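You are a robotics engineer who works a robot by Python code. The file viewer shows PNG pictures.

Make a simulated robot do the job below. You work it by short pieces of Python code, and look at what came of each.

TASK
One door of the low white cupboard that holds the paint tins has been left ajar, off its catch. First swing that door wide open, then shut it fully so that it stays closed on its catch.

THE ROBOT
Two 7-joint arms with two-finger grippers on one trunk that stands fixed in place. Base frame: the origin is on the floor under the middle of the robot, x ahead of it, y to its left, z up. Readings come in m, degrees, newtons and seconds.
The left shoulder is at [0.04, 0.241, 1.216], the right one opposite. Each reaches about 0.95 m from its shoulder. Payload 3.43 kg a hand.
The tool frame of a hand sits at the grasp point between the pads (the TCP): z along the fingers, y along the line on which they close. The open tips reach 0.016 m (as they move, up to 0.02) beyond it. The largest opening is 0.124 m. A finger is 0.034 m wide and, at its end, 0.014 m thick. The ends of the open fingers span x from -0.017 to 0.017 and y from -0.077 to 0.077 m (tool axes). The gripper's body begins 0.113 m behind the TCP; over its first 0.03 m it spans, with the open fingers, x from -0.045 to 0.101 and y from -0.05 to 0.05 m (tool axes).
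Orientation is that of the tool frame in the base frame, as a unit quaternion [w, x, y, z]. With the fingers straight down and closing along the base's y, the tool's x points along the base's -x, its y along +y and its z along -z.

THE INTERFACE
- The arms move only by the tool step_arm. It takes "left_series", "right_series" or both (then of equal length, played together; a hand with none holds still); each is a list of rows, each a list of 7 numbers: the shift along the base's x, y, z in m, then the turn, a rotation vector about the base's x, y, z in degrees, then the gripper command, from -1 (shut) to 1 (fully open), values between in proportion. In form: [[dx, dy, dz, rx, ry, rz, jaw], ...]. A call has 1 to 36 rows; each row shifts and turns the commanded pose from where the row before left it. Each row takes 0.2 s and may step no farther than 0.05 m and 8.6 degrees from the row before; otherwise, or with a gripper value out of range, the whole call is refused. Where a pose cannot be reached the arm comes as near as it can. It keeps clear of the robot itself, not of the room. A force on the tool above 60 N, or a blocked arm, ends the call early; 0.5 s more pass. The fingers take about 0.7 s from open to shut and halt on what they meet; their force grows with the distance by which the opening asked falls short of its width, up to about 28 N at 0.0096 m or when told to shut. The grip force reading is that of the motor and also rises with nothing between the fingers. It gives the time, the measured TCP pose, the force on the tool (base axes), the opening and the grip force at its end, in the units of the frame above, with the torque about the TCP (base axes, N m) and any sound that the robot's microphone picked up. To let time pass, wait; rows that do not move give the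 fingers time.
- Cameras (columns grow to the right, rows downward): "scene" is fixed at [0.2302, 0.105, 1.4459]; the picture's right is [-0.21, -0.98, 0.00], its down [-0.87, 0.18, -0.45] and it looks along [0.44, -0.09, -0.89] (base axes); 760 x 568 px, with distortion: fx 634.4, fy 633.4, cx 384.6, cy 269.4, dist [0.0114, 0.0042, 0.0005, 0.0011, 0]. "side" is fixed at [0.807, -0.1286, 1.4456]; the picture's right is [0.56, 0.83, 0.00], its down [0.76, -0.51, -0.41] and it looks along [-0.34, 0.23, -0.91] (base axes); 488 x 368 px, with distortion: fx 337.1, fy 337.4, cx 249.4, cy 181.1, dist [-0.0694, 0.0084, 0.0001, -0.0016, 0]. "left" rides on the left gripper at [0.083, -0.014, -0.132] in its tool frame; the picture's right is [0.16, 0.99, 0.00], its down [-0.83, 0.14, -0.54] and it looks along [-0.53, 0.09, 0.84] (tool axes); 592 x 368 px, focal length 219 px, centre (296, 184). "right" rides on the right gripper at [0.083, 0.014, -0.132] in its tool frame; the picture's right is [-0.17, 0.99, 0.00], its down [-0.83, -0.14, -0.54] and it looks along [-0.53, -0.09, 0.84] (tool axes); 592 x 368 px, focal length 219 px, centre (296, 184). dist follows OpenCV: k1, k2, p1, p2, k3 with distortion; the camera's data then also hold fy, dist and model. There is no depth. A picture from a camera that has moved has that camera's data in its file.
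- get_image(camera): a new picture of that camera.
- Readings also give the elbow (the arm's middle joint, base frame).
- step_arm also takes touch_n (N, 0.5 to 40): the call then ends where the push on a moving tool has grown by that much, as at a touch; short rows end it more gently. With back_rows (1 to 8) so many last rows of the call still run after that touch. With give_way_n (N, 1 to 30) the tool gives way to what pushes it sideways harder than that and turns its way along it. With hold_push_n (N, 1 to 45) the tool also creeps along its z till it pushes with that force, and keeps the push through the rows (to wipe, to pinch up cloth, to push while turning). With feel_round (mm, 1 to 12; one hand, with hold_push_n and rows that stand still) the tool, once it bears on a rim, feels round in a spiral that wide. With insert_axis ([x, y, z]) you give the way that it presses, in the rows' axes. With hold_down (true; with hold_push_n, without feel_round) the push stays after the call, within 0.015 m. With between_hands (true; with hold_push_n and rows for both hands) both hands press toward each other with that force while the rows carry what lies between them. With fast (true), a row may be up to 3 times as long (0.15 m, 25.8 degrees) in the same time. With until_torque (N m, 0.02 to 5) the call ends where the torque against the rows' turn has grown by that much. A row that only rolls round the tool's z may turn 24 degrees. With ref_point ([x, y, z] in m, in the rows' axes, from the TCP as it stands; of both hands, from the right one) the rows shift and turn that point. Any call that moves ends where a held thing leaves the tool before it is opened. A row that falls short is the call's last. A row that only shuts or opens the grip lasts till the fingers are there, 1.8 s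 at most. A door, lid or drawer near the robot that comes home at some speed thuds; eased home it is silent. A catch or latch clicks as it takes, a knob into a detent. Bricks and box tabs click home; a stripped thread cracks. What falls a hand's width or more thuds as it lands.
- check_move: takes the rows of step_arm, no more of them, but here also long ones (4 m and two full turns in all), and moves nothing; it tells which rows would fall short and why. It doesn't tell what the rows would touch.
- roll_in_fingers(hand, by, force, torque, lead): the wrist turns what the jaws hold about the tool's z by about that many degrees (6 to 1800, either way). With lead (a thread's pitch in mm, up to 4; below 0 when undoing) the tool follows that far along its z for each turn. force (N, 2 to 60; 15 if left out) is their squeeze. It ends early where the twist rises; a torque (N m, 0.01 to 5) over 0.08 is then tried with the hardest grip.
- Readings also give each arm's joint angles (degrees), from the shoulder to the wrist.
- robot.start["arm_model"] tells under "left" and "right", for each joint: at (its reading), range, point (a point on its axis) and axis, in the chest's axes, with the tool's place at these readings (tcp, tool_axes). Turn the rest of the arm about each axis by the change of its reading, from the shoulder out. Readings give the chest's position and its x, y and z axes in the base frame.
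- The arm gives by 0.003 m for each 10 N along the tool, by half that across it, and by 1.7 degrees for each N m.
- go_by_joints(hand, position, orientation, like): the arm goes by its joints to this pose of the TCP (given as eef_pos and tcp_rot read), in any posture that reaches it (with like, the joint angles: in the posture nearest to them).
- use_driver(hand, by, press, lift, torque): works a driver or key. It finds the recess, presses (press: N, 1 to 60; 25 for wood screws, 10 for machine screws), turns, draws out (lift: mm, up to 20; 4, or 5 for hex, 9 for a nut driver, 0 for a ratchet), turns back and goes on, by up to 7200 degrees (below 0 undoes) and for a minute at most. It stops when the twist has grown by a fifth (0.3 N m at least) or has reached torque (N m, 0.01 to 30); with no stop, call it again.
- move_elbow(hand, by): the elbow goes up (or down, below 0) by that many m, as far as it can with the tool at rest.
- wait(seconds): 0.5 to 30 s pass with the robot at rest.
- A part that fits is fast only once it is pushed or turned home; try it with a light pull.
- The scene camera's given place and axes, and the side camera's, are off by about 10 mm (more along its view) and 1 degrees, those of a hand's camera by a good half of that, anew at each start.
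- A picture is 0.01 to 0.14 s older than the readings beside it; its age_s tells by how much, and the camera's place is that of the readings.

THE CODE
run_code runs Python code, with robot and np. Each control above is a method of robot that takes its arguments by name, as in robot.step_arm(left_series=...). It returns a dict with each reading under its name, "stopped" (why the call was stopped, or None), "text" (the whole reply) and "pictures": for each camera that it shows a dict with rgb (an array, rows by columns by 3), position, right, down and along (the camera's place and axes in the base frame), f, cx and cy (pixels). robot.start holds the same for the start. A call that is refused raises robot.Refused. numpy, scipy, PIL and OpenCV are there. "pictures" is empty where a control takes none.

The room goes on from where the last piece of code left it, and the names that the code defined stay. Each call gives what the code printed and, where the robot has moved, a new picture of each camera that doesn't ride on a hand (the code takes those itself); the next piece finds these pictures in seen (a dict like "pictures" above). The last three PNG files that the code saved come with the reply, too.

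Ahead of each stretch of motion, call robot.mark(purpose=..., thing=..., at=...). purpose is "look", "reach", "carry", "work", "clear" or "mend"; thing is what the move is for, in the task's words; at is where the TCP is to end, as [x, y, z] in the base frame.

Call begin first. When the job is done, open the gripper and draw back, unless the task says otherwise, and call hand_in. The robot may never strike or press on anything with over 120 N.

Request:
begin()

```text
The code runs in /workdir/runs/start0.
clock: 0.0
left_eef_pos: [0.5051, 0.2608, 0.8861]
left_tcp_rot: [0.0, 0.0, 1.0, 0.0]
left_contact_force: [-0.4, 0.4, 0.1]
left_moment: [0.01, -0.01, 0.01]
left_opening: 0.1241
left_grip_force: 0.1
left_joint angles: [54.9, 47.3, -57.0, 105.9, 113.8, -126.4, 94.5]
left_elbow: [0.266, 0.4946, 1.0744]
right_eef_pos: [0.535, -0.1926, 0.8477]
right_tcp_rot: [0.0, 0.001, 1.0, 0.0]
right_contact_force: [-0.5, -0.3, 0.0]
right_moment: [0.0, -0.02, -0.01]
right_opening: 0.124
right_grip_force: 0.0
right_joint angles: [65.2, 38.8, -74.7, 96.4, 107.2, -111.4, 91.1]
right_elbow: [0.3203, -0.4448, 1.0965]
chest position: [-0.0007, 0.0013, 1.2147]
chest axes: [[1.0, 0.0, 0.0], [0.0, 1.0, 0.0], [0.0, 0.0, 1.0]]
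at 0 s; pictures: scene, side
```

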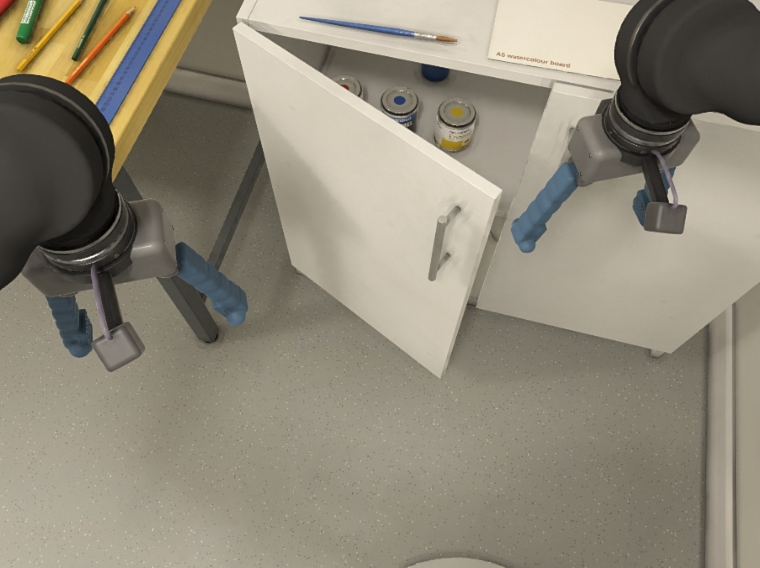

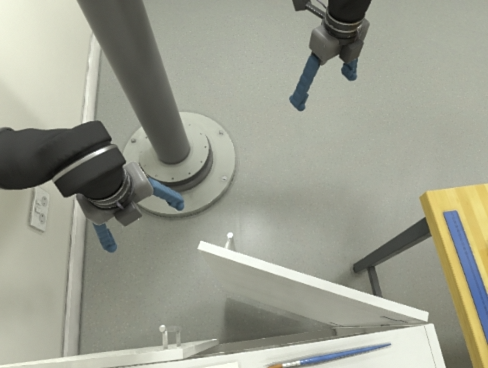

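```python
import numpy as np, cv2, json
from PIL import Image
s=robot.start
print(s.keys())
print(s['arm_model'])
P={}
for c in ['scene','side','left','right']:
    r=robot.get_image(camera=c)
    P[c]=r['pictures'][c]
    print(c,{k:v for k,v in P[c].items() if k!='rgb'})
def save(p,name,k=2,crop=None):
    a=p['rgb']
    if crop: a=a[crop[1]:crop[3],crop[0]:crop[2]]
    Image.fromarray(np.asarray(a,dtype=np.uint8)).resize((int(a.shape[1]*k),int(a.shape[0]*k)),Image.LANCZOS).save(name)
save(P['left'],'left.png');save(P['right'],'right.png');save(P['scene'],'scene.png')
```

```text
dict_keys(['stopped', 'text', 'clock', 'left_eef_pos', 'left_tcp_rot', 'left_contact_force', 'left_moment', 'left_opening', 'left_grip_force', 'left_joint angles', 'left_elbow', 'right_eef_pos', 'right_tcp_rot', 'right_contact_force', 'right_moment', 'right_opening', 'right_grip_force', 'right_joint angles', 'right_elbow', 'chest position', 'chest axes', 'pictures', 'arm_model'])
{'left': {'at': [54.94, 47.26, -56.97, 105.87, 113.84, -126.44, 94.51], 'range': [[-66.0, 170.0], [-23.0, 147.0], [-147.0, 147.0], [2.0, 144.0], [-164.0, 164.0], [-164.0, 164.0], [-172.0, 172.0]], 'point': [[0.04, 0.1683, 0.0], [0.04, 0.2412, 0.0], [0.101, 0.322, -0.0428], [0.269, 0.4925, -0.1399], [0.3602, 0.43, -0.13], [0.5036, 0.2608, -0.0858], [0.5037, 0.2608, -0.1408]], 'axis': [[0.0, -1.0, 0.0], [0.5745, 0.0, 0.8185], [-0.5555, -0.7345, 0.3899], [-0.154, -0.3699, -0.9162], [-0.6341, 0.7481, -0.1954], [-0.8634, 0.0673, 0.5], [-0.0002, 0.0001, 1.0]], 'slides': [False, False, False, False, False, False, False], 'tcp': [0.5037, 0.2607, -0.3308], 'tool_axes': [[-1.0, -0.0009, -0.0002], [-0.0009, 1.0, -0.0001], [0.0002, -0.0001, -1.0]]}, 'right': {'at': [65.19, 38.78, -74.68, 96.42, 107.16, -111.35, 91.08], 'range':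 [[-66.0, 170.0], [-23.0, 147.0], [-147.0, 147.0], [2.0, 144.0], [-164.0, 164.0], [-164.0, 164.0], [-172.0, 172.0]], 'point': [[0.04, -0.1684, 0.0], [0.04, -0.2413, 0.0], [0.1178, -0.3101, -0.0359], [0.3198, -0.4472, -0.1203], [0.4054, -0.377, -0.128], [0.5356, -0.1921, -0.1228], [0.5357, -0.1921, -0.1778]], 'axis': [[0.0, -1.0, 0.0], [-0.4197, 0.0, -0.9077], [0.7076, -0.6263, -0.3272], [0.2546, -0.206, 0.9449], [0.5759, 0.8172, 0.023], [0.8658, 0.016, -0.5001], [0.0, 0.0001, -1.0]], 'slides': [False, False, False, False, False, False, False], 'tcp': [0.5357, -0.1921, -0.3678], 'tool_axes': [[-1.0, 0.0005, 0.0], [0.0005, 1.0, 0.0001], [0.0, 0.0001, -1.0]]}}
scene {'position': array([0.2302, 0.105 , 1.4459]), 'right': array([-0.2058, -0.9786,  0.    ]), 'down': array([-0.8724,  0.1834, -0.453 ]), 'along': array([ 0.4433, -0.0932, -0.8915]), 'f': 634.4, 'cx': 384.6, 'cy': 269.4, 'fy': 633.4, 'dist': array([0.0114, 0.0042, 0.0005, 0.0011, 0.    ]), 'model': 'radial', 'age_s': 0.042}
side {'position': array([ 0.807 , -0.1286,  1.4456]), 'right': array([0.5607, 0.828 , 0.    ]), 'down': array([ 0.7555, -0.5116, -0.4093]), 'along': array([-0.3389,  0.2295, -0.9124]), 'f': 337.1, 'cx': 249.4, 'cy': 181.1, 'fy': 337.4, 'dist': array([-0.0694,  0.0084,  0.0001, -0.0016,  0.    ]), 'model': 'radial', 'age_s': 0.082}
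left {'position': array([0.4209, 0.2455, 1.0164]), 'right': array([-1.685e-01,  9.857e-01, -1.000e-04]), 'down': array([0.8307, 0.142 , 0.5383]), 'along': array([ 0.5307,  0.0906, -0.8428]), 'f': 218.6, 'cx': 296.0, 'cy': 184.0, 'age_s': 0.025}
right {'position': array([ 0.4533, -0.1779,  0.9815]), 'right': array([ 0.1659,  0.9862, -0.0011]), 'down': array([ 0.831 , -0.1392,  0.5385]), 'along': array([ 0.5308, -0.0902, -0.8427]), 'f': 218.6, 'cx': 296.0, 'cy': 184.0, 'age_s': 0.021}
at 0 s; pictures: left.png, right.png, scene.png
```

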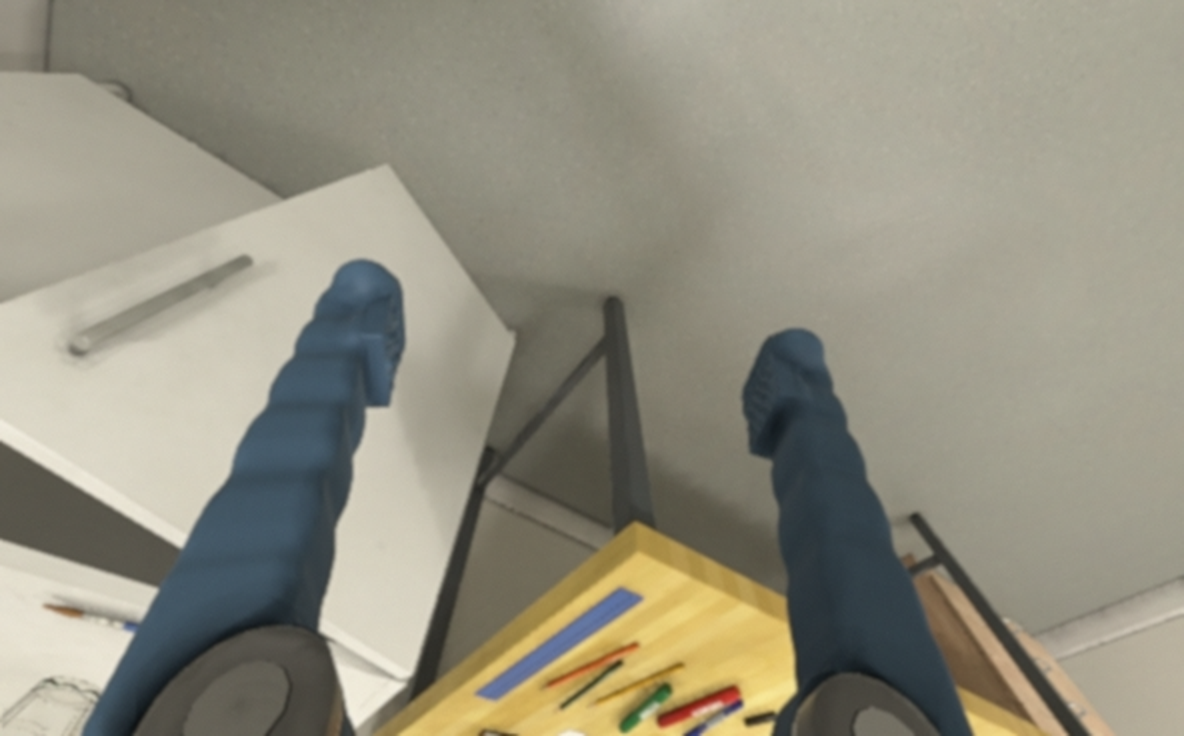

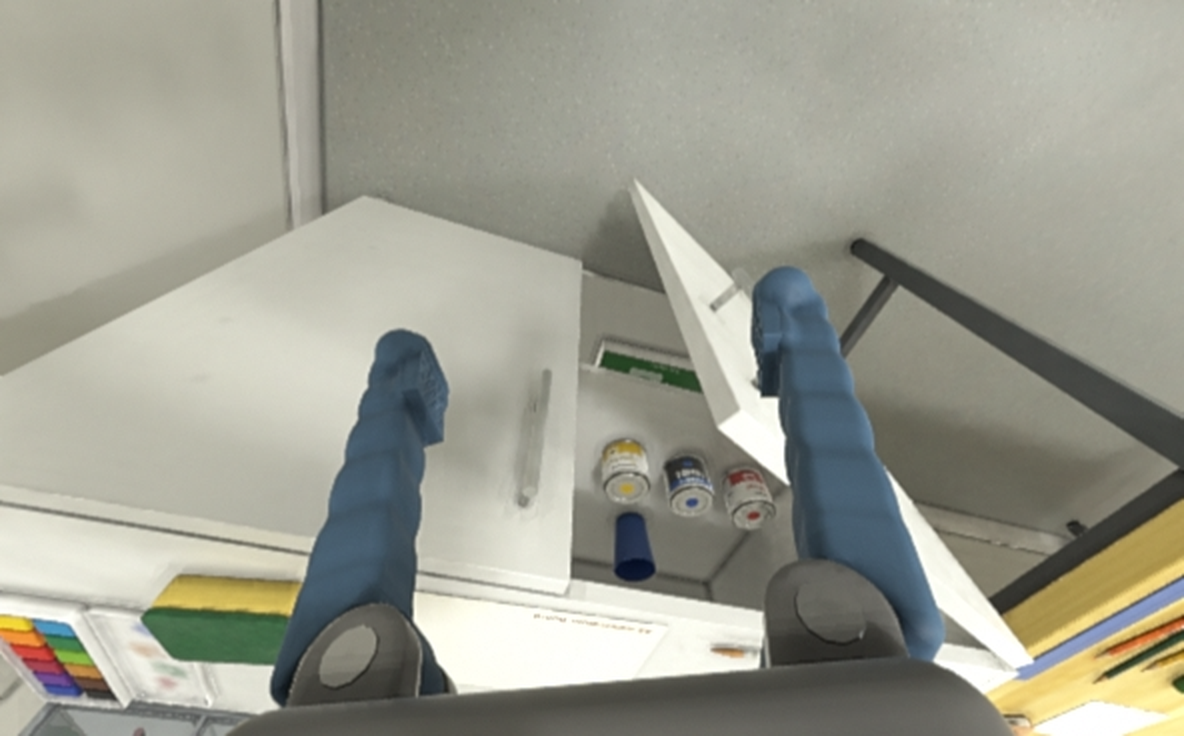

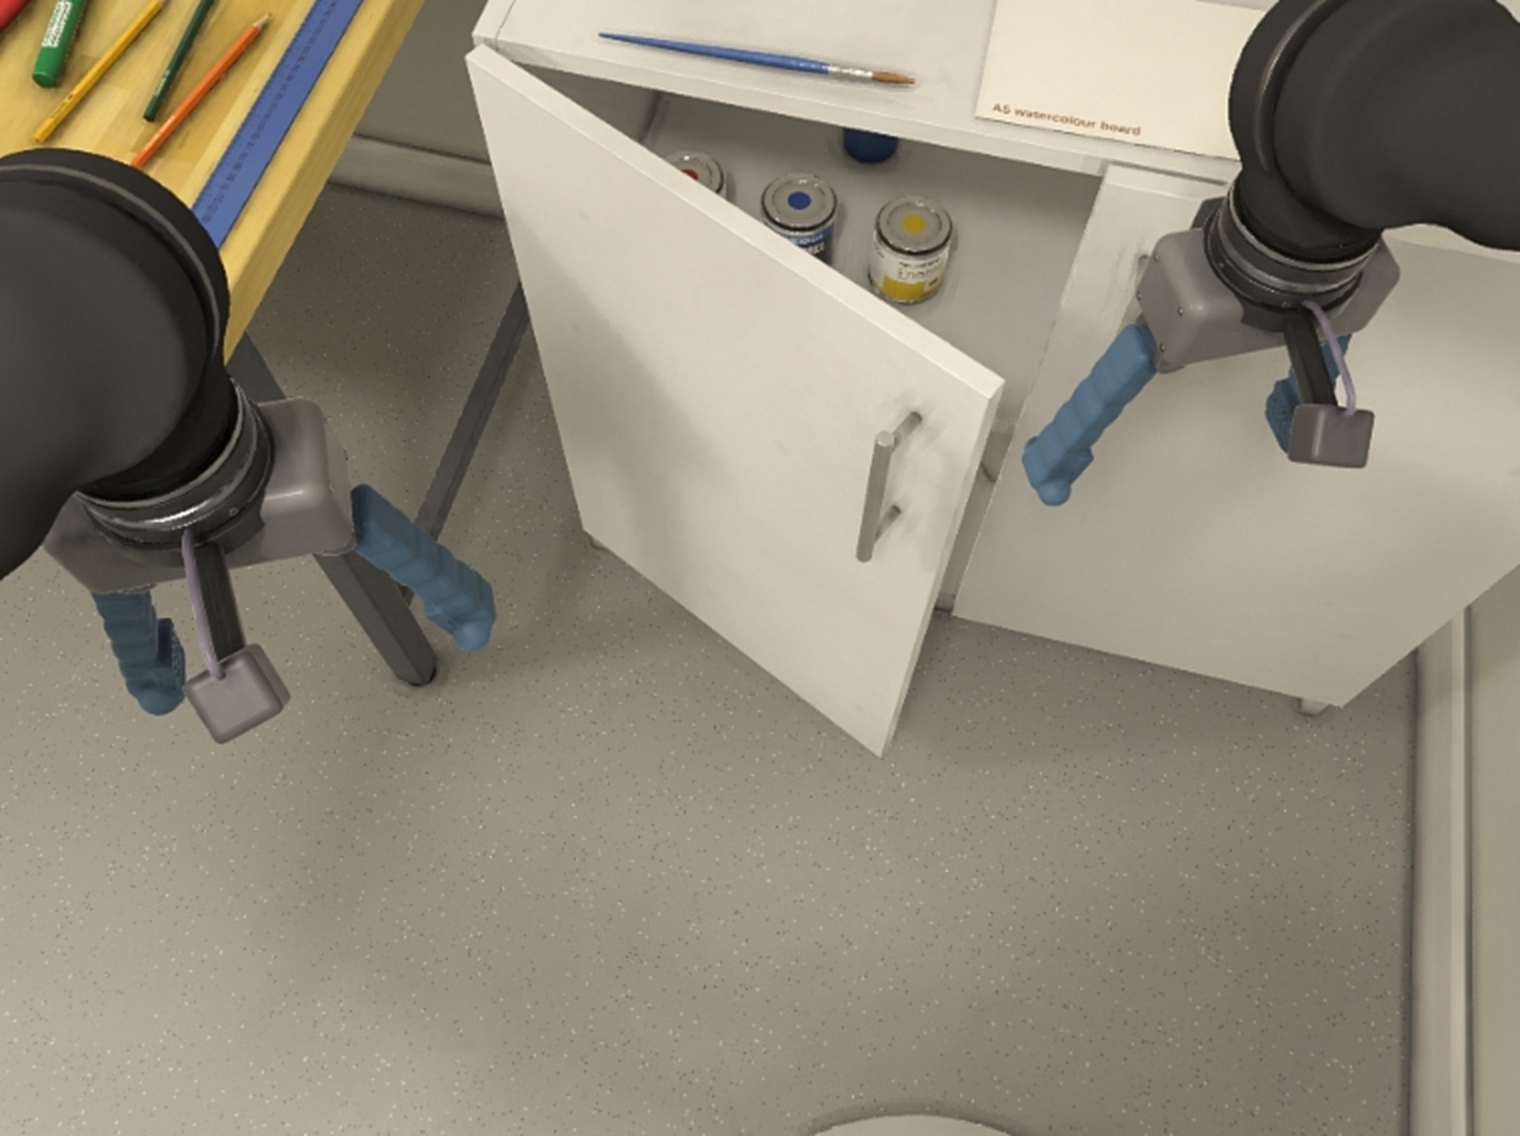

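```python
save(P['side'],'side.png',3)
save(P['scene'],'sc1.png',6,(400,160,520,310))
save(P['side'],'sd1.png',5,(140,200,460,368))
```

```text
at 0 s; pictures: side.png, sc1.png, sd1.png
```

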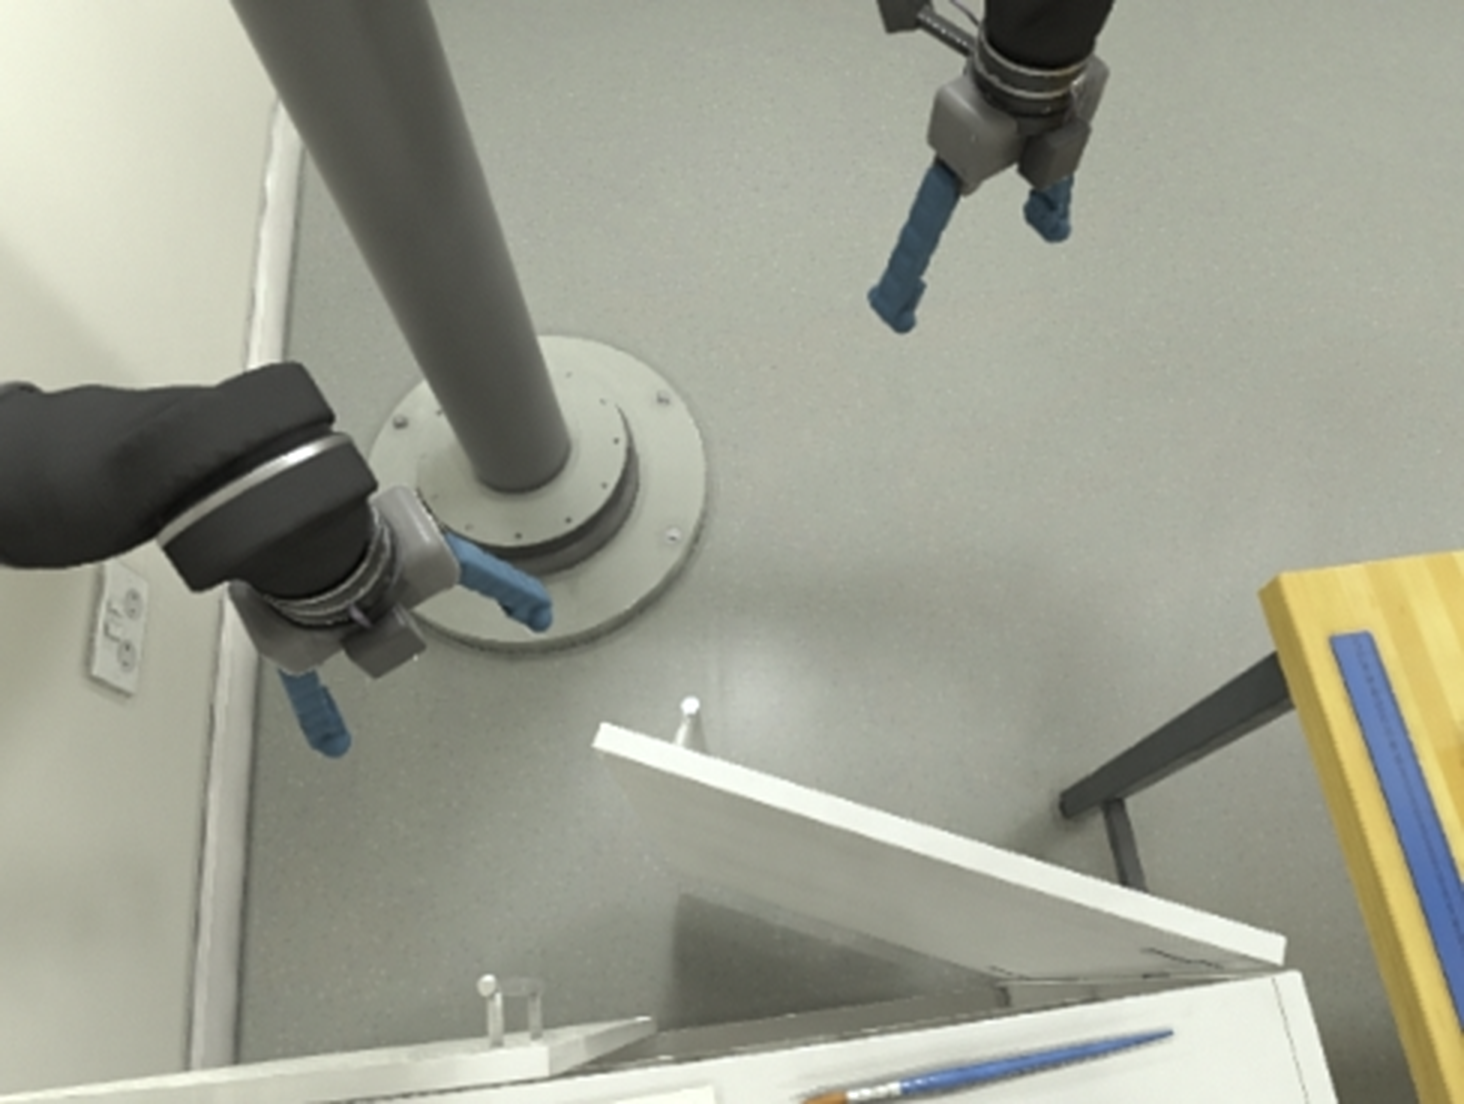

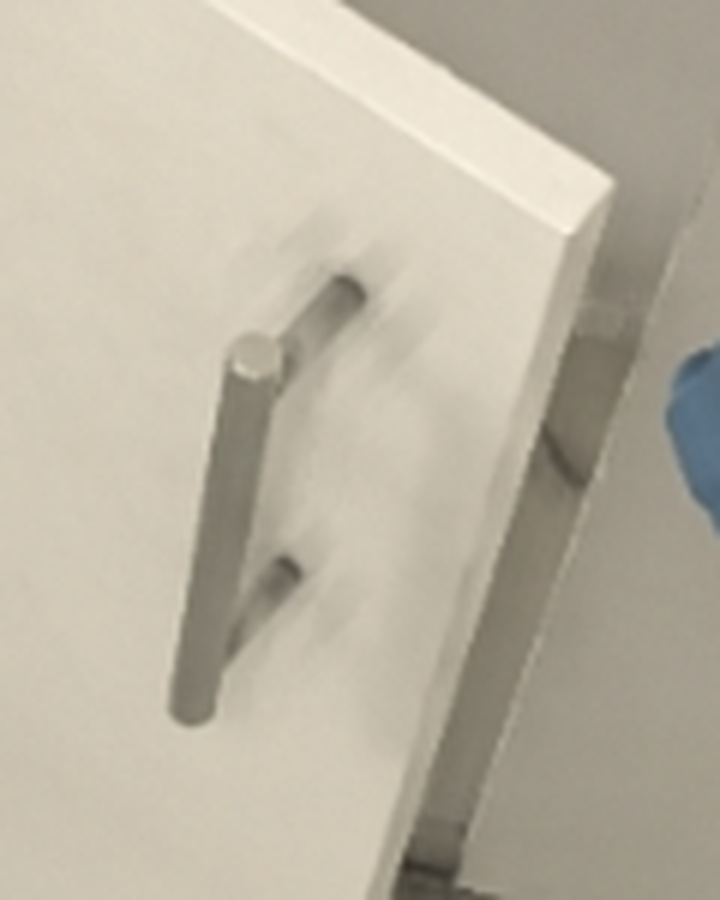

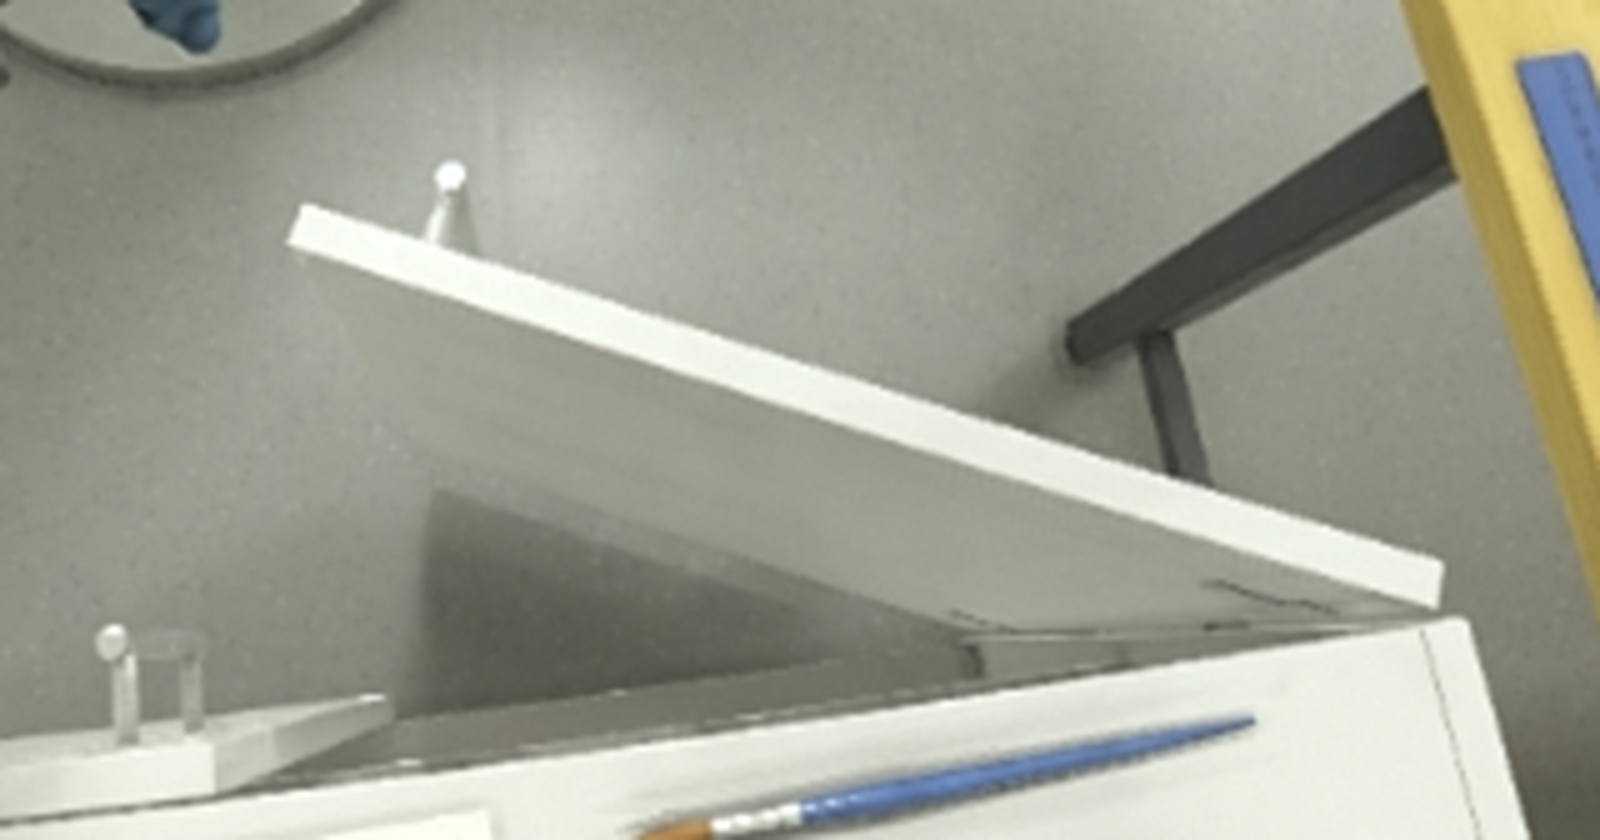

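```python
def tiles(lst,name,k=8,h=25):
    ims=[]
    from PIL import ImageDraw
    for p,(u,v) in lst:
        a=np.asarray(p['rgb'],dtype=np.uint8)
        im=Image.fromarray(a).crop((u-h,v-h,u+h,v+h)).resize((2*h*k,2*h*k),Image.BICUBIC)
        d=ImageDraw.Draw(im); d.text((3,3),f"{u-h},{v-h}",fill=(255,0,0))
        ims.append(im)
    n=len(ims); cols=min(n,4); rows=(n+cols-1)//cols
    W=Image.new('RGB',(cols*2*h*k,rows*2*h*k))
    for i,im in enumerate(ims): W.paste(im,((i%cols)*2*h*k,(i//cols)*2*h*k))
    W.save(name)
tiles([(P['scene'],(240,25)),(P['scene'],(555,88)),(P['scene'],(440,370)),(P['scene'],(480,305)),
(P['right'],(365,210)),(P['right'],(510,332)),(P['right'],(285,290)),(P['right'],(318,95)),
(P['left'],(200,338)),(P['left'],(40,173)),(P['left'],(120,132)),(P['left'],(318,265))],'t.png')
```

```text
at 0 s; pictures: t.png
```

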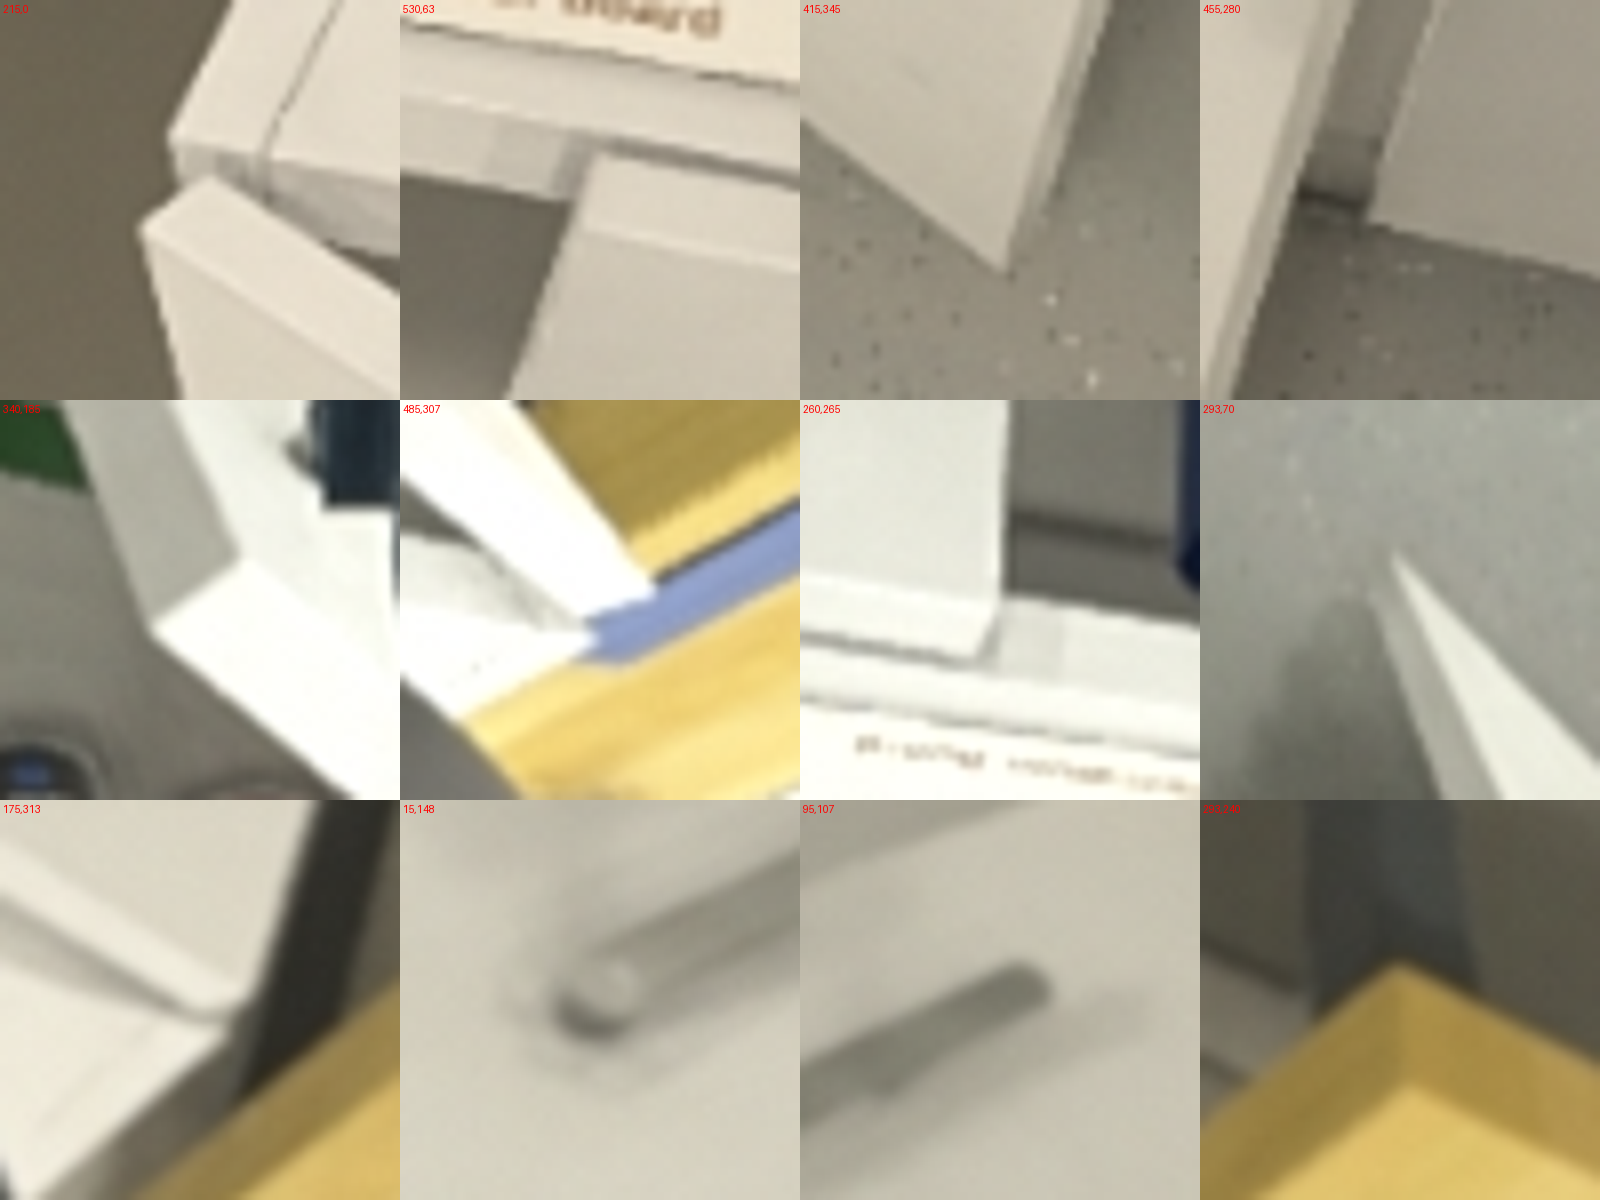

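```python
from scipy.optimize import least_squares
from scipy.spatial.transform import Rotation as Ro
def camR(p): return np.array([p['right'],p['down'],p['along']])
def proj(p,X,d=None):
    R=camR(p); t=np.array(p['position'])
    if d is not None:
        R=R@Ro.from_rotvec(d[3:]).as_matrix().T; t=t+d[:3]
    q=R@(np.asarray(X)-t); x,y=q[0]/q[2],q[1]/q[2]
    if 'dist' in p:
        k1,k2,p1,p2,k3=p['dist']; r2=x*x+y*y; g=1+k1*r2+k2*r2*r2+k3*r2**3
        x,y=x*g+2*p1*x*y+p2*(r2+2*x*x), y*g+p1*(r2+2*y*y)+2*p2*x*y
    return np.array([p['f']*x+p['cx'],p.get('fy',p['f'])*y+p['cy']])
obs={
'A':{'scene':(494.7,199.3),'side':(200.6,240.8),'right':(340+243/8,185+155/8)},
'B':{'scene':(502.3,190.3),'side':(197.4,248.6),'right':(340+150/8,185+232/8)},
'C':{'scene':(215+138/8,228/8),'side':(428.6,312.4),'right':(485+258/8,307+193/8),'left':(175+243/8,313+195/8)},
'D':{'scene':(215+207/8,173/8),'side':(140+1437/5,200+608/5),'right':(485+185/8,307+220/8),'left':(175+205/8,313+215/8)},
'cabcorner':{'scene':(215+168/8,135/8),'side':(140+1466/5,200+618/5),'right':(485+198/8,307+238/8),'left':(175+228/8,313+238/8)},
'Htop':{'scene':(400+256/6,160+355/6),'side':(140+451/5,200+175/5),'left':(15+198/8,148+198/8)},
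'Hbot':{'scene':(400+191/6,160+708/6),'left':(95+228/8,107+187/8)},
'G':{'scene':(415+205/8,345+273/8),'left':(387/2,164/2),'right':(293+195/8,70+152/8)},
'Rdoor_out':{'scene':(530+172/8,63+218/8),'side':(140+213/5,200+745/5),'right':(260+198/8,265+205/8)},
'Rdoor_in':{'scene':(530+197/8,63+152/8),'side':(140+215/5,200+793/5),'right':(260+175/8,265+256/8)},
'Rdoor_bot':{'scene':(455+167/8,280+220/8),'right':(582/2,261/2),'side':(140+385/5,200+696/5)},
'Rdoor_bot2':{'scene':(1341/2,706/2),'right':(365/2,196/2),'left':(80/2,74/2)},
'RHtop':{'side':(140+112/5,200+641/5),'right':(526/2,497/2)},
'tab_top':{'side':(1280/3,574/3),'left':(293+212/8,240+285/8)},
'tab_bot':{'side':(1259/3,592/3),'left':(293+200/8,240+160/8)},
'leg':{'scene':(420/2,672/2),'side':(1070/3,803/3),'left':(613/2,302/2),'right':(860/2,248/2)},
'tin_y':{'scene':(914/2,224/2),'right':(627/2,489/2)},
'tin_b':{'scene':(799/2,201/2),'right':(692/2,503/2)},
'brushend':{'scene':(600/2,36/2),'side':(140+1255/5,200+719/5)},
'brushtip':{'scene':(915/2,81/2),'left':(44/2,606/2),'right':(711/2,650/2)},
'dbot_hinge':{'scene':(584/2,530/2),'left':(515/2,335/2)},
}
cams=['scene','side','left','right']; names=list(obs)
def unpack(x): return {c:x[6*i:6*i+6] for i,c in enumerate(cams)},{n:x[24+3*i:27+3*i] for i,n in enumerate(names)}
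def res(x):
    D,X=unpack(x); r=[]
    for n in names:
        for c,uv in obs[n].items(): r+=list((proj(P[c],X[n],D[c])-(np.array(uv)-0.5))/0.6)
    for c in cams:
        k=1 if c in('scene','side') else 0.55
        r+=list(D[c][:3]/(0.007*k))+list(D[c][3:]/(np.radians(0.7)*k))
    for a in 'BCD': r.append((X[a][2]-X['A'][2])/0.001)
    r.append((X['Rdoor_out'][2]-X['A'][2])/0.001)
    r+=list((X['G'][:2]-X['A'][:2])/0.001)+list((X['Htop'][:2]-X['Hbot'][:2])/0.001)+list((X['Rdoor_out'][:2]-X['Rdoor_bot'][:2])/0.001)
    r.append((X['leg'][2]-0.005)/0.005)
    return np.array(r)
x0=np.concatenate([np.zeros(24)]+[[0.7,0,0.5]]*len(names))
so=least_squares(res,x0,loss='soft_l1'); D,X=unpack(so.x)
np.set_printoptions(precision=4,suppress=True,linewidth=160)
for n in names: print(n,X[n],{c:np.round(proj(P[c],X[n],D[c])-np.array(uv)+0.5,1) for c,uv in obs[n].items()})
for c in cams: print(c,D[c][:3],np.degrees(D[c][3:]))
```

```text
A [ 0.6136 -0.1222  0.8011] {'scene': array([ 0.1, -0.1]), 'side': array([ 0.1, -0.3]), 'right': array([-0., -0.])}
B [ 0.6243 -0.1351  0.8015] {'scene': array([ 0.1, -0.4]), 'side': array([0.4, 0.1]), 'right': array([-0. , -0.6])}
C [0.9637 0.153  0.8011] {'scene': array([ 0.3, -0.1]), 'side': array([-0.1, -0.2]), 'right': array([-0.1,  0.1]), 'left': array([0.9, 0. ])}
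D [0.9742 0.1402 0.8014] {'scene': array([-0.2, -0. ]), 'side': array([ 0.3, -0.2]), 'right': array([-0.2,  0.1]), 'left': array([-0.4, -0.5])}
cabcorner [0.9831 0.1458 0.8025] {'scene': array([-0.2,  0.2]), 'side': array([0.2, 0.1]), 'right': array([0.1, 0.4]), 'left': array([-0.5, -0.7])}
Htop [ 0.625  -0.0644  0.7572] {'scene': array([-0.2, -0.1]), 'side': array([-0.1,  0. ]), 'left': array([-0. , -0.1])}
Hbot [ 0.625  -0.0644  0.5878] {'scene': array([0.1, 0.1]), 'left': array([0. , 0.2])}
G [ 0.6135 -0.1221  0.0779] {'scene': array([-0.2, -0.4]), 'left': array([ 0.1, -0.3]), 'right': array([-1.1, -0.1])}
Rdoor_out [ 0.7621 -0.2475  0.8006] {'scene': array([0.7, 0.4]), 'side': array([0.2, 0. ]), 'right': array([0.1, 0.7])}
Rdoor_in [ 0.7754 -0.255   0.8013] {'scene': array([-0.3,  0. ]), 'side': array([-0.2, -0. ]), 'right': array([-0.2,  0.1])}
Rdoor_bot [ 0.762  -0.2479  0.0777] {'scene': array([0.1, 0.1]), 'right': array([0.1, 0.4]), 'side': array([ 0.9, -0.3])}
Rdoor_bot2 [ 0.5602 -0.6483  0.0756] {'scene': array([0. , 0.2]), 'right': array([0.1, 0.1]), 'left': array([-0.1,  0.2])}
RHtop [ 0.7061 -0.2708  0.7622] {'side': array([-1.4,  0.2]), 'right': array([ 0.9, -0.1])}
tab_top [0.7894 0.36   0.7508] {'side': array([-0.1,  0.1]), 'left': array([0.1, 0.1])}
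tab_bot [0.79   0.3605 0.7137] {'side': array([-0.2,  0.1]), 'left': array([0.2, 0.1])}
leg [0.8564 0.3796 0.0047] {'scene': array([ 0.1, -0.2]), 'side': array([-0. ,  0.2]), 'left': array([0.1, 0.1]), 'right': array([ 0.2, -0.9])}
tin_y [ 0.9786 -0.2098  0.5235] {'scene': array([ 0. , -0.1]), 'right': array([ 0.1, -0.1])}
tin_b [ 1.0282 -0.1115  0.5235] {'scene': array([ 0.1, -0.1]), 'right': array([ 0.1, -0.2])}
brushend [0.9616 0.058  0.8038] {'scene': array([-0.2, -0.1]), 'side': array([-0.2,  0.1])}
brushtip [ 0.8681 -0.1455  0.8088] {'scene': array([-0.2,  0.2]), 'left': array([-0. ,  0.3]), 'right': array([-0.3, -0. ])}
dbot_hinge [0.9622 0.155  0.0818] {'scene': array([0.1, 0.3]), 'left': array([0.1, 2.6])}
scene [ 0.003   0.0019 -0.0033] [-0.6903  0.2171 -0.8049]
side [-0.0073 -0.0058 -0.0006] [ 0.0245 -0.2283  0.1131]
left [ 0.0016  0.0029 -0.0029] [ 0.2291 -0.1274  0.3171]
right [-0.0008 -0.0017  0.0099] [ 0.3981 -0.3861  0.1438]
at 0 s; pictures: none, as the robot has not moved
```

```python
def ray(p,uv,d=None):
    R=camR(p); t=np.array(p['position'])
    if d is not None:
        R=R@Ro.from_rotvec(d[3:]).as_matrix().T; t=t+d[:3]
    K=np.array([[p['f'],0,p['cx']],[0,p.get('fy',p['f']),p['cy']],[0,0,1.]])
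    xy=cv2.undistortPoints(np.array([[uv]],float)-0.5,K,np.array(p.get('dist',np.zeros(5))))[0,0]
    return t,R.T@np.array([xy[0],xy[1],1])
def onz(c,uv,z,p=None):
    t,v=ray(p or P[c],uv,D[c] if p is None or c in('scene','side') else None); return t+v*(z-t[2])/v[2]
for c,uv in [('scene',(709,330)),('scene',(703,560)),('side',(240/3,1050/3)),('side',(302/3,170/3)),('right',(323/2,200/2)),('right',(320/2,10/2)),('left',(915/2,517/2)),('left',(1040/2,635/2)),('left',(1180/2,580/2))]:
    print(c,uv,onz(c,uv,0))
print('table edge',onz('side',(1464/3,1090/3),0.751),onz('side',(1464/3,551/3),0.751),onz('left',(1030/2,730/2),0.751))
AM=s['arm_model']; chest=np.array(s['chest position'])
def fk(h,q):
    m=AM[h]; R=np.eye(3); t=np.zeros(3); pts=[]
    for i in range(7):
        p=np.array(m['point'][i]); a=np.array(m['axis'][i]); a=a/np.linalg.norm(a)
        pts.append(R@p+t+chest)
        Ri=Ro.from_rotvec(a*np.radians(q[i]-m['at'][i])).as_matrix()
        t=R@(p-Ri@p)+t; R=R@Ri
    return R@np.array(m['tcp'])+t+chest, R@np.array(m['tool_axes']).T, pts
for e in [2,10,20,30,40,50,60]:
    q=list(AM['left']['at']); q[3]=e; _,_,pts=fk('left',q); print(e,np.linalg.norm(pts[5]-pts[1]))
Hg=X['C'][:2].copy()
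uc=X['Rdoor_bot2'][:2]-X['C'][:2]; ang_c=np.degrees(np.arctan2(uc[1],uc[0]))%360
ud=X['A'][:2]-X['C'][:2]; ang_d=np.degrees(np.arctan2(ud[1],ud[0]))%360
th0=ang_c-ang_d; print(ang_c,ang_d,th0,np.linalg.norm(ud))
def uv_(th):
    a=np.radians(ang_c-th); u=np.array([np.cos(a),np.sin(a)]); n=np.array([u[1],-u[0]]); return u,n
u,n=uv_(th0); hr,hn=(X['Htop'][:2]-Hg)@u,(X['Htop'][:2]-Hg)@n; print(hr,hn,u,n)
def dpt(th,r,off,z):
    u,n=uv_(th); return np.array([*(Hg+r*u+off*n),z])
def Rat(a,t):
    a,t=np.radians(a),np.radians(t)
    z=np.array([np.sin(t)*np.cos(a),np.sin(t)*np.sin(a),-np.cos(t)]); y=np.array([-np.sin(a),np.cos(a),0]); return np.array([np.cross(y,z),y,z]).T
def az(th): return ang_c-th+90-360
for th in [25,35,60,80,90,95,100]:
    print(th,dpt(th,hr,hn,0.735),az(th),[round(np.linalg.norm(dpt(th,hr,hn,0.735)-0.245*Rat(az(th),t)[:,2]-[0.04,0.241,1.216]),3) for t in (-10,-5,0,5,10,20,30)])
# post heights
for uv in [(400+348/6,160+291/6),(400+287/6,160+570/6)]:
    t,v=ray(P['scene'],uv,D['scene']); k=((Hg-t[:2])@n)/(v[:2]@n); p=t+k*v; print('post',p,(p[:2]-Hg)@u)
```

```text
scene (709, 330) [ 0.6137 -0.8065  0.    ]
scene (703, 560) [ 0.1452 -0.5653  0.    ]
side (80.0, 350.0) [ 0.4974 -0.7323  0.    ]
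side (100.66666666666667, 56.666666666666664) [-0.8627 -0.0441  0.    ]
right (161.5, 100.0) [ 0.5615 -0.7796  0.    ]
right (160.0, 5.0) [ 0.2642 -0.6279 -0.    ]
left (457.5, 258.5) [1.4805 1.5949 0.    ]
left (520.0, 317.5) [2.1326 2.6223 0.    ]
left (590.0, 290.0) [1.6522 2.8696 0.    ]
table edge [1.1135 0.2056 0.751 ] [0.8603 0.4995 0.751 ] [1.1217 1.0536 0.751 ]
2 0.6999811281249966
10 0.7017850829811462
20 0.6992435520215444
30 0.6913926894748317
40 0.6782926723388336
50 0.6600439575517566
60 0.6367865881798218
243.26898191797045 218.16982023218011 25.099161685790335 0.4452614885423187
0.4005928957920139 0.03838686099452261 [-0.7862 -0.618 ] [-0.618   0.7862]
25 [ 0.6254 -0.065   0.735 ] -51.73101808202955 [np.float64(0.74), np.float64(0.72), np.float64(0.701), np.float64(0.684), np.float64(0.667), np.float64(0.637), np.float64(0.613)]
35 [ 0.5927 -0.003   0.735 ] -61.73101808202955 [np.float64(0.682), np.float64(0.665), np.float64(0.649), np.float64(0.633), np.float64(0.619), np.float64(0.596), np.float64(0.579)]
60 [0.5616 0.1684 0.735 ] -86.73101808202955 [np.float64(0.588), np.float64(0.582), np.float64(0.577), np.float64(0.574), np.float64(0.573), np.float64(0.575), np.float64(0.583)]
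80 [0.5911 0.305  0.735 ] -106.73101808202955 [np.float64(0.59), np.float64(0.596), np.float64(0.603), np.float64(0.611), np.float64(0.621), np.float64(0.644), np.float64(0.67)]
90 [0.6232 0.3674 0.735 ] -116.73101808202955 [np.float64(0.619), np.float64(0.63), np.float64(0.642), np.float64(0.655), np.float64(0.669), np.float64(0.699), np.float64(0.732)]
95 [0.6432 0.3963 0.735 ] -121.73101808202955 [np.float64(0.64), np.float64(0.652), np.float64(0.666), np.float64(0.681), np.float64(0.697), np.float64(0.73), np.float64(0.765)]
100 [0.6656 0.4233 0.735 ] -126.73101808202955 [np.float64(0.663), np.float64(0.677), np.float64(0.693), np.float64(0.71), np.float64(0.727), np.float64(0.763), np.float64(0.8)]
post [ 0.6493 -0.0942  0.7348] 0.39992744412500514
post [ 0.6495 -0.094   0.6047] 0.39959920985223685
at 0 s; pictures: none, as the robot has not moved
```

```python
def q2R(q): return Ro.from_quat([q[1],q[2],q[3],q[0]]).as_matrix()
def pose(r,h): return np.array(r[h+'_eef_pos']),q2R(r[h+'_tcp_rot'])
def jaw(w): return float(np.clip(w/0.124*2-1,-1,1))
def rows_from(p0,R0,seq):
    out=[]
    for p,R,j in seq:
        out.append([*map(float,p-p0),*map(float,np.degrees(Ro.from_matrix(R@R0.T).as_rotvec())),float(j)]); p0,R0=p,R
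    return out
def ease(n): 
    x=np.arange(1,n+1)/n; return 0.5-0.5*np.cos(np.pi*x)
def slerp(R0,R1,k): return Ro.from_rotvec(k*Ro.from_matrix(R1@R0.T).as_rotvec()).as_matrix()@R0
def bez(pts,k):
    pts=[np.array(p,float) for p in pts]
    while len(pts)>1: pts=[a*(1-k)+b*k for a,b in zip(pts,pts[1:])]
    return pts[0]
def show(r):
    print(r['text'])
last=s
pl,Rl=pose(last,'left')
Rg=Rat(az(th0),9); pg=dpt(th0,hr,hn+0.002,0.735); pre=pg-0.075*Rg[:,2]
seq=[(bez([pl,pre+[-0.02,0.03,0.06],pre],k),slerp(Rl,Rg,k),jaw(0.124+(0.055-0.124)*k)) for k in ease(15)]
rowsA=rows_from(pl,Rl,seq); print(np.round(np.array(rowsA),3)); print(pre,pg)
def tilt(th): return np.interp(th,[25,45,88],[9,9,-3])
chk=seq+[(pg,Rg,jaw(0.055))]+[(dpt(th,hr,hn+0.002,0.735),Rat(az(th),tilt(th)),jaw(0.055)) for th in [30,35,40,50,60,70,80,88,92,96,100]]
print(robot.check_move(left_series=rows_from(pl,Rl,chk))['text'])
```

```text
[[ 0.002 -0.006 -0.    -0.044 -0.092 -0.565  0.988]
 [ 0.006 -0.018 -0.001 -0.131 -0.271 -1.671  0.952]
 [ 0.009 -0.028 -0.002 -0.213 -0.438 -2.703  0.894]
 [ 0.011 -0.035 -0.003 -0.285 -0.586 -3.618  0.816]
 [ 0.013 -0.039 -0.004 -0.344 -0.708 -4.374  0.722]
 [ 0.013 -0.04  -0.006 -0.389 -0.8   -4.939  0.616]
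 [ 0.013 -0.038 -0.007 -0.416 -0.857 -5.288  0.502]
 [ 0.012 -0.033 -0.008 -0.425 -0.876 -5.406  0.385]
 [ 0.01  -0.027 -0.009 -0.416 -0.857 -5.288  0.272]
 [ 0.008 -0.02  -0.009 -0.389 -0.8   -4.939  0.165]
 [ 0.006 -0.014 -0.009 -0.344 -0.708 -4.374  0.071]
 [ 0.004 -0.009 -0.008 -0.285 -0.586 -3.618 -0.007]
 [ 0.003 -0.005 -0.006 -0.213 -0.438 -2.703 -0.065]
 [ 0.001 -0.002 -0.004 -0.131 -0.271 -1.671 -0.101]
 [ 0.    -0.001 -0.001 -0.044 -0.092 -0.565 -0.113]]
[ 0.6165 -0.0536  0.8091] [ 0.6238 -0.0629  0.735 ]
every row is in reach
at 0 s; pictures: scene, side
```

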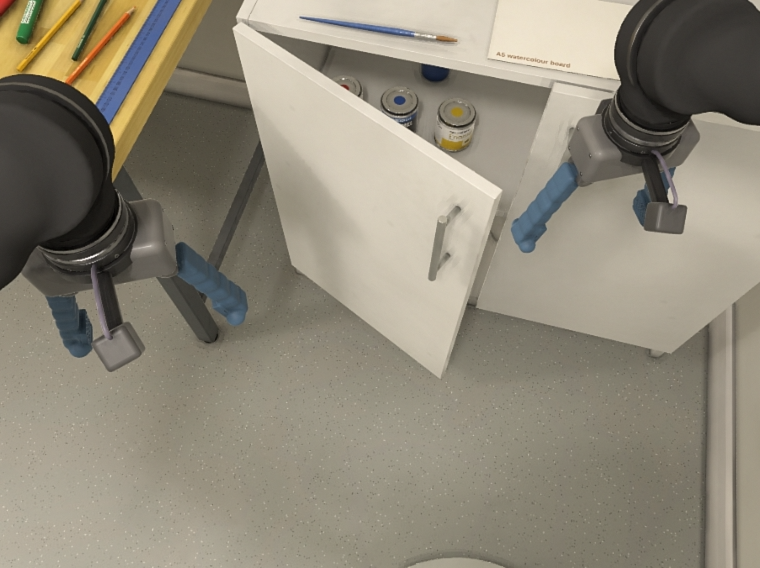

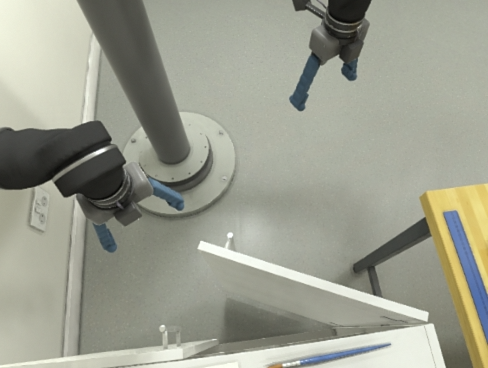

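```python
robot.mark(purpose="reach",thing="handle of the ajar cupboard door",at=[float(v) for v in pg])
last=robot.step_arm(left_series=rowsA); show(last)
P2={c:robot.get_image(camera=c)['pictures'][c] for c in ['left','right']}
save(P2['left'],'left.png',2.5); save(P2['right'],'right.png',2)
for n_ in ['Htop','Hbot','A','B','C','G']: print(n_,proj(P2['left'],X[n_]))
```

```text
clock: 3.6
left_eef_pos: [0.6149, -0.0551, 0.8079]
left_tcp_rot: [0.071, 0.437, 0.896, -0.036]
left_contact_force: [0.1, -0.6, 0.1]
left_moment: [0.04, -0.02, 0.0]
left_opening: 0.055
left_grip_force: 0.0
left_joint angles: [57.4, -0.1, -59.2, 61.0, 81.0, -106.3, 31.0]
left_elbow: [0.3534, 0.2146, 1.0325]
right_eef_pos: [0.5349, -0.1925, 0.8476]
right_tcp_rot: [0.0, 0.001, 1.0, 0.0]
right_contact_force: [0.9, -0.1, 0.2]
right_moment: [-0.02, 0.03, 0.02]
right_opening: 0.124
right_grip_force: 0.1
right_joint angles: [65.2, 38.8, -74.7, 96.4, 107.2, -111.4, 91.1]
right_elbow: [0.3203, -0.4448, 1.0965]
left joints allow a turn about the tool's z of: [200.0, -140.0]
chest position: [-0.0007, 0.0013, 1.2147]
chest axes: [[1.0, 0.0, 0.0], [0.0, 1.0, 0.0], [0.0, 0.0, 1.0]]
Htop [295.7454 159.6663]
Hbot [298.8544  94.4815]
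A [237.0255 216.5876]
B [237.6689 228.4858]
C [663.4883 269.5493]
G [286.322   49.3329]
at 4 s; pictures: scene, side, left.png, right.png
```

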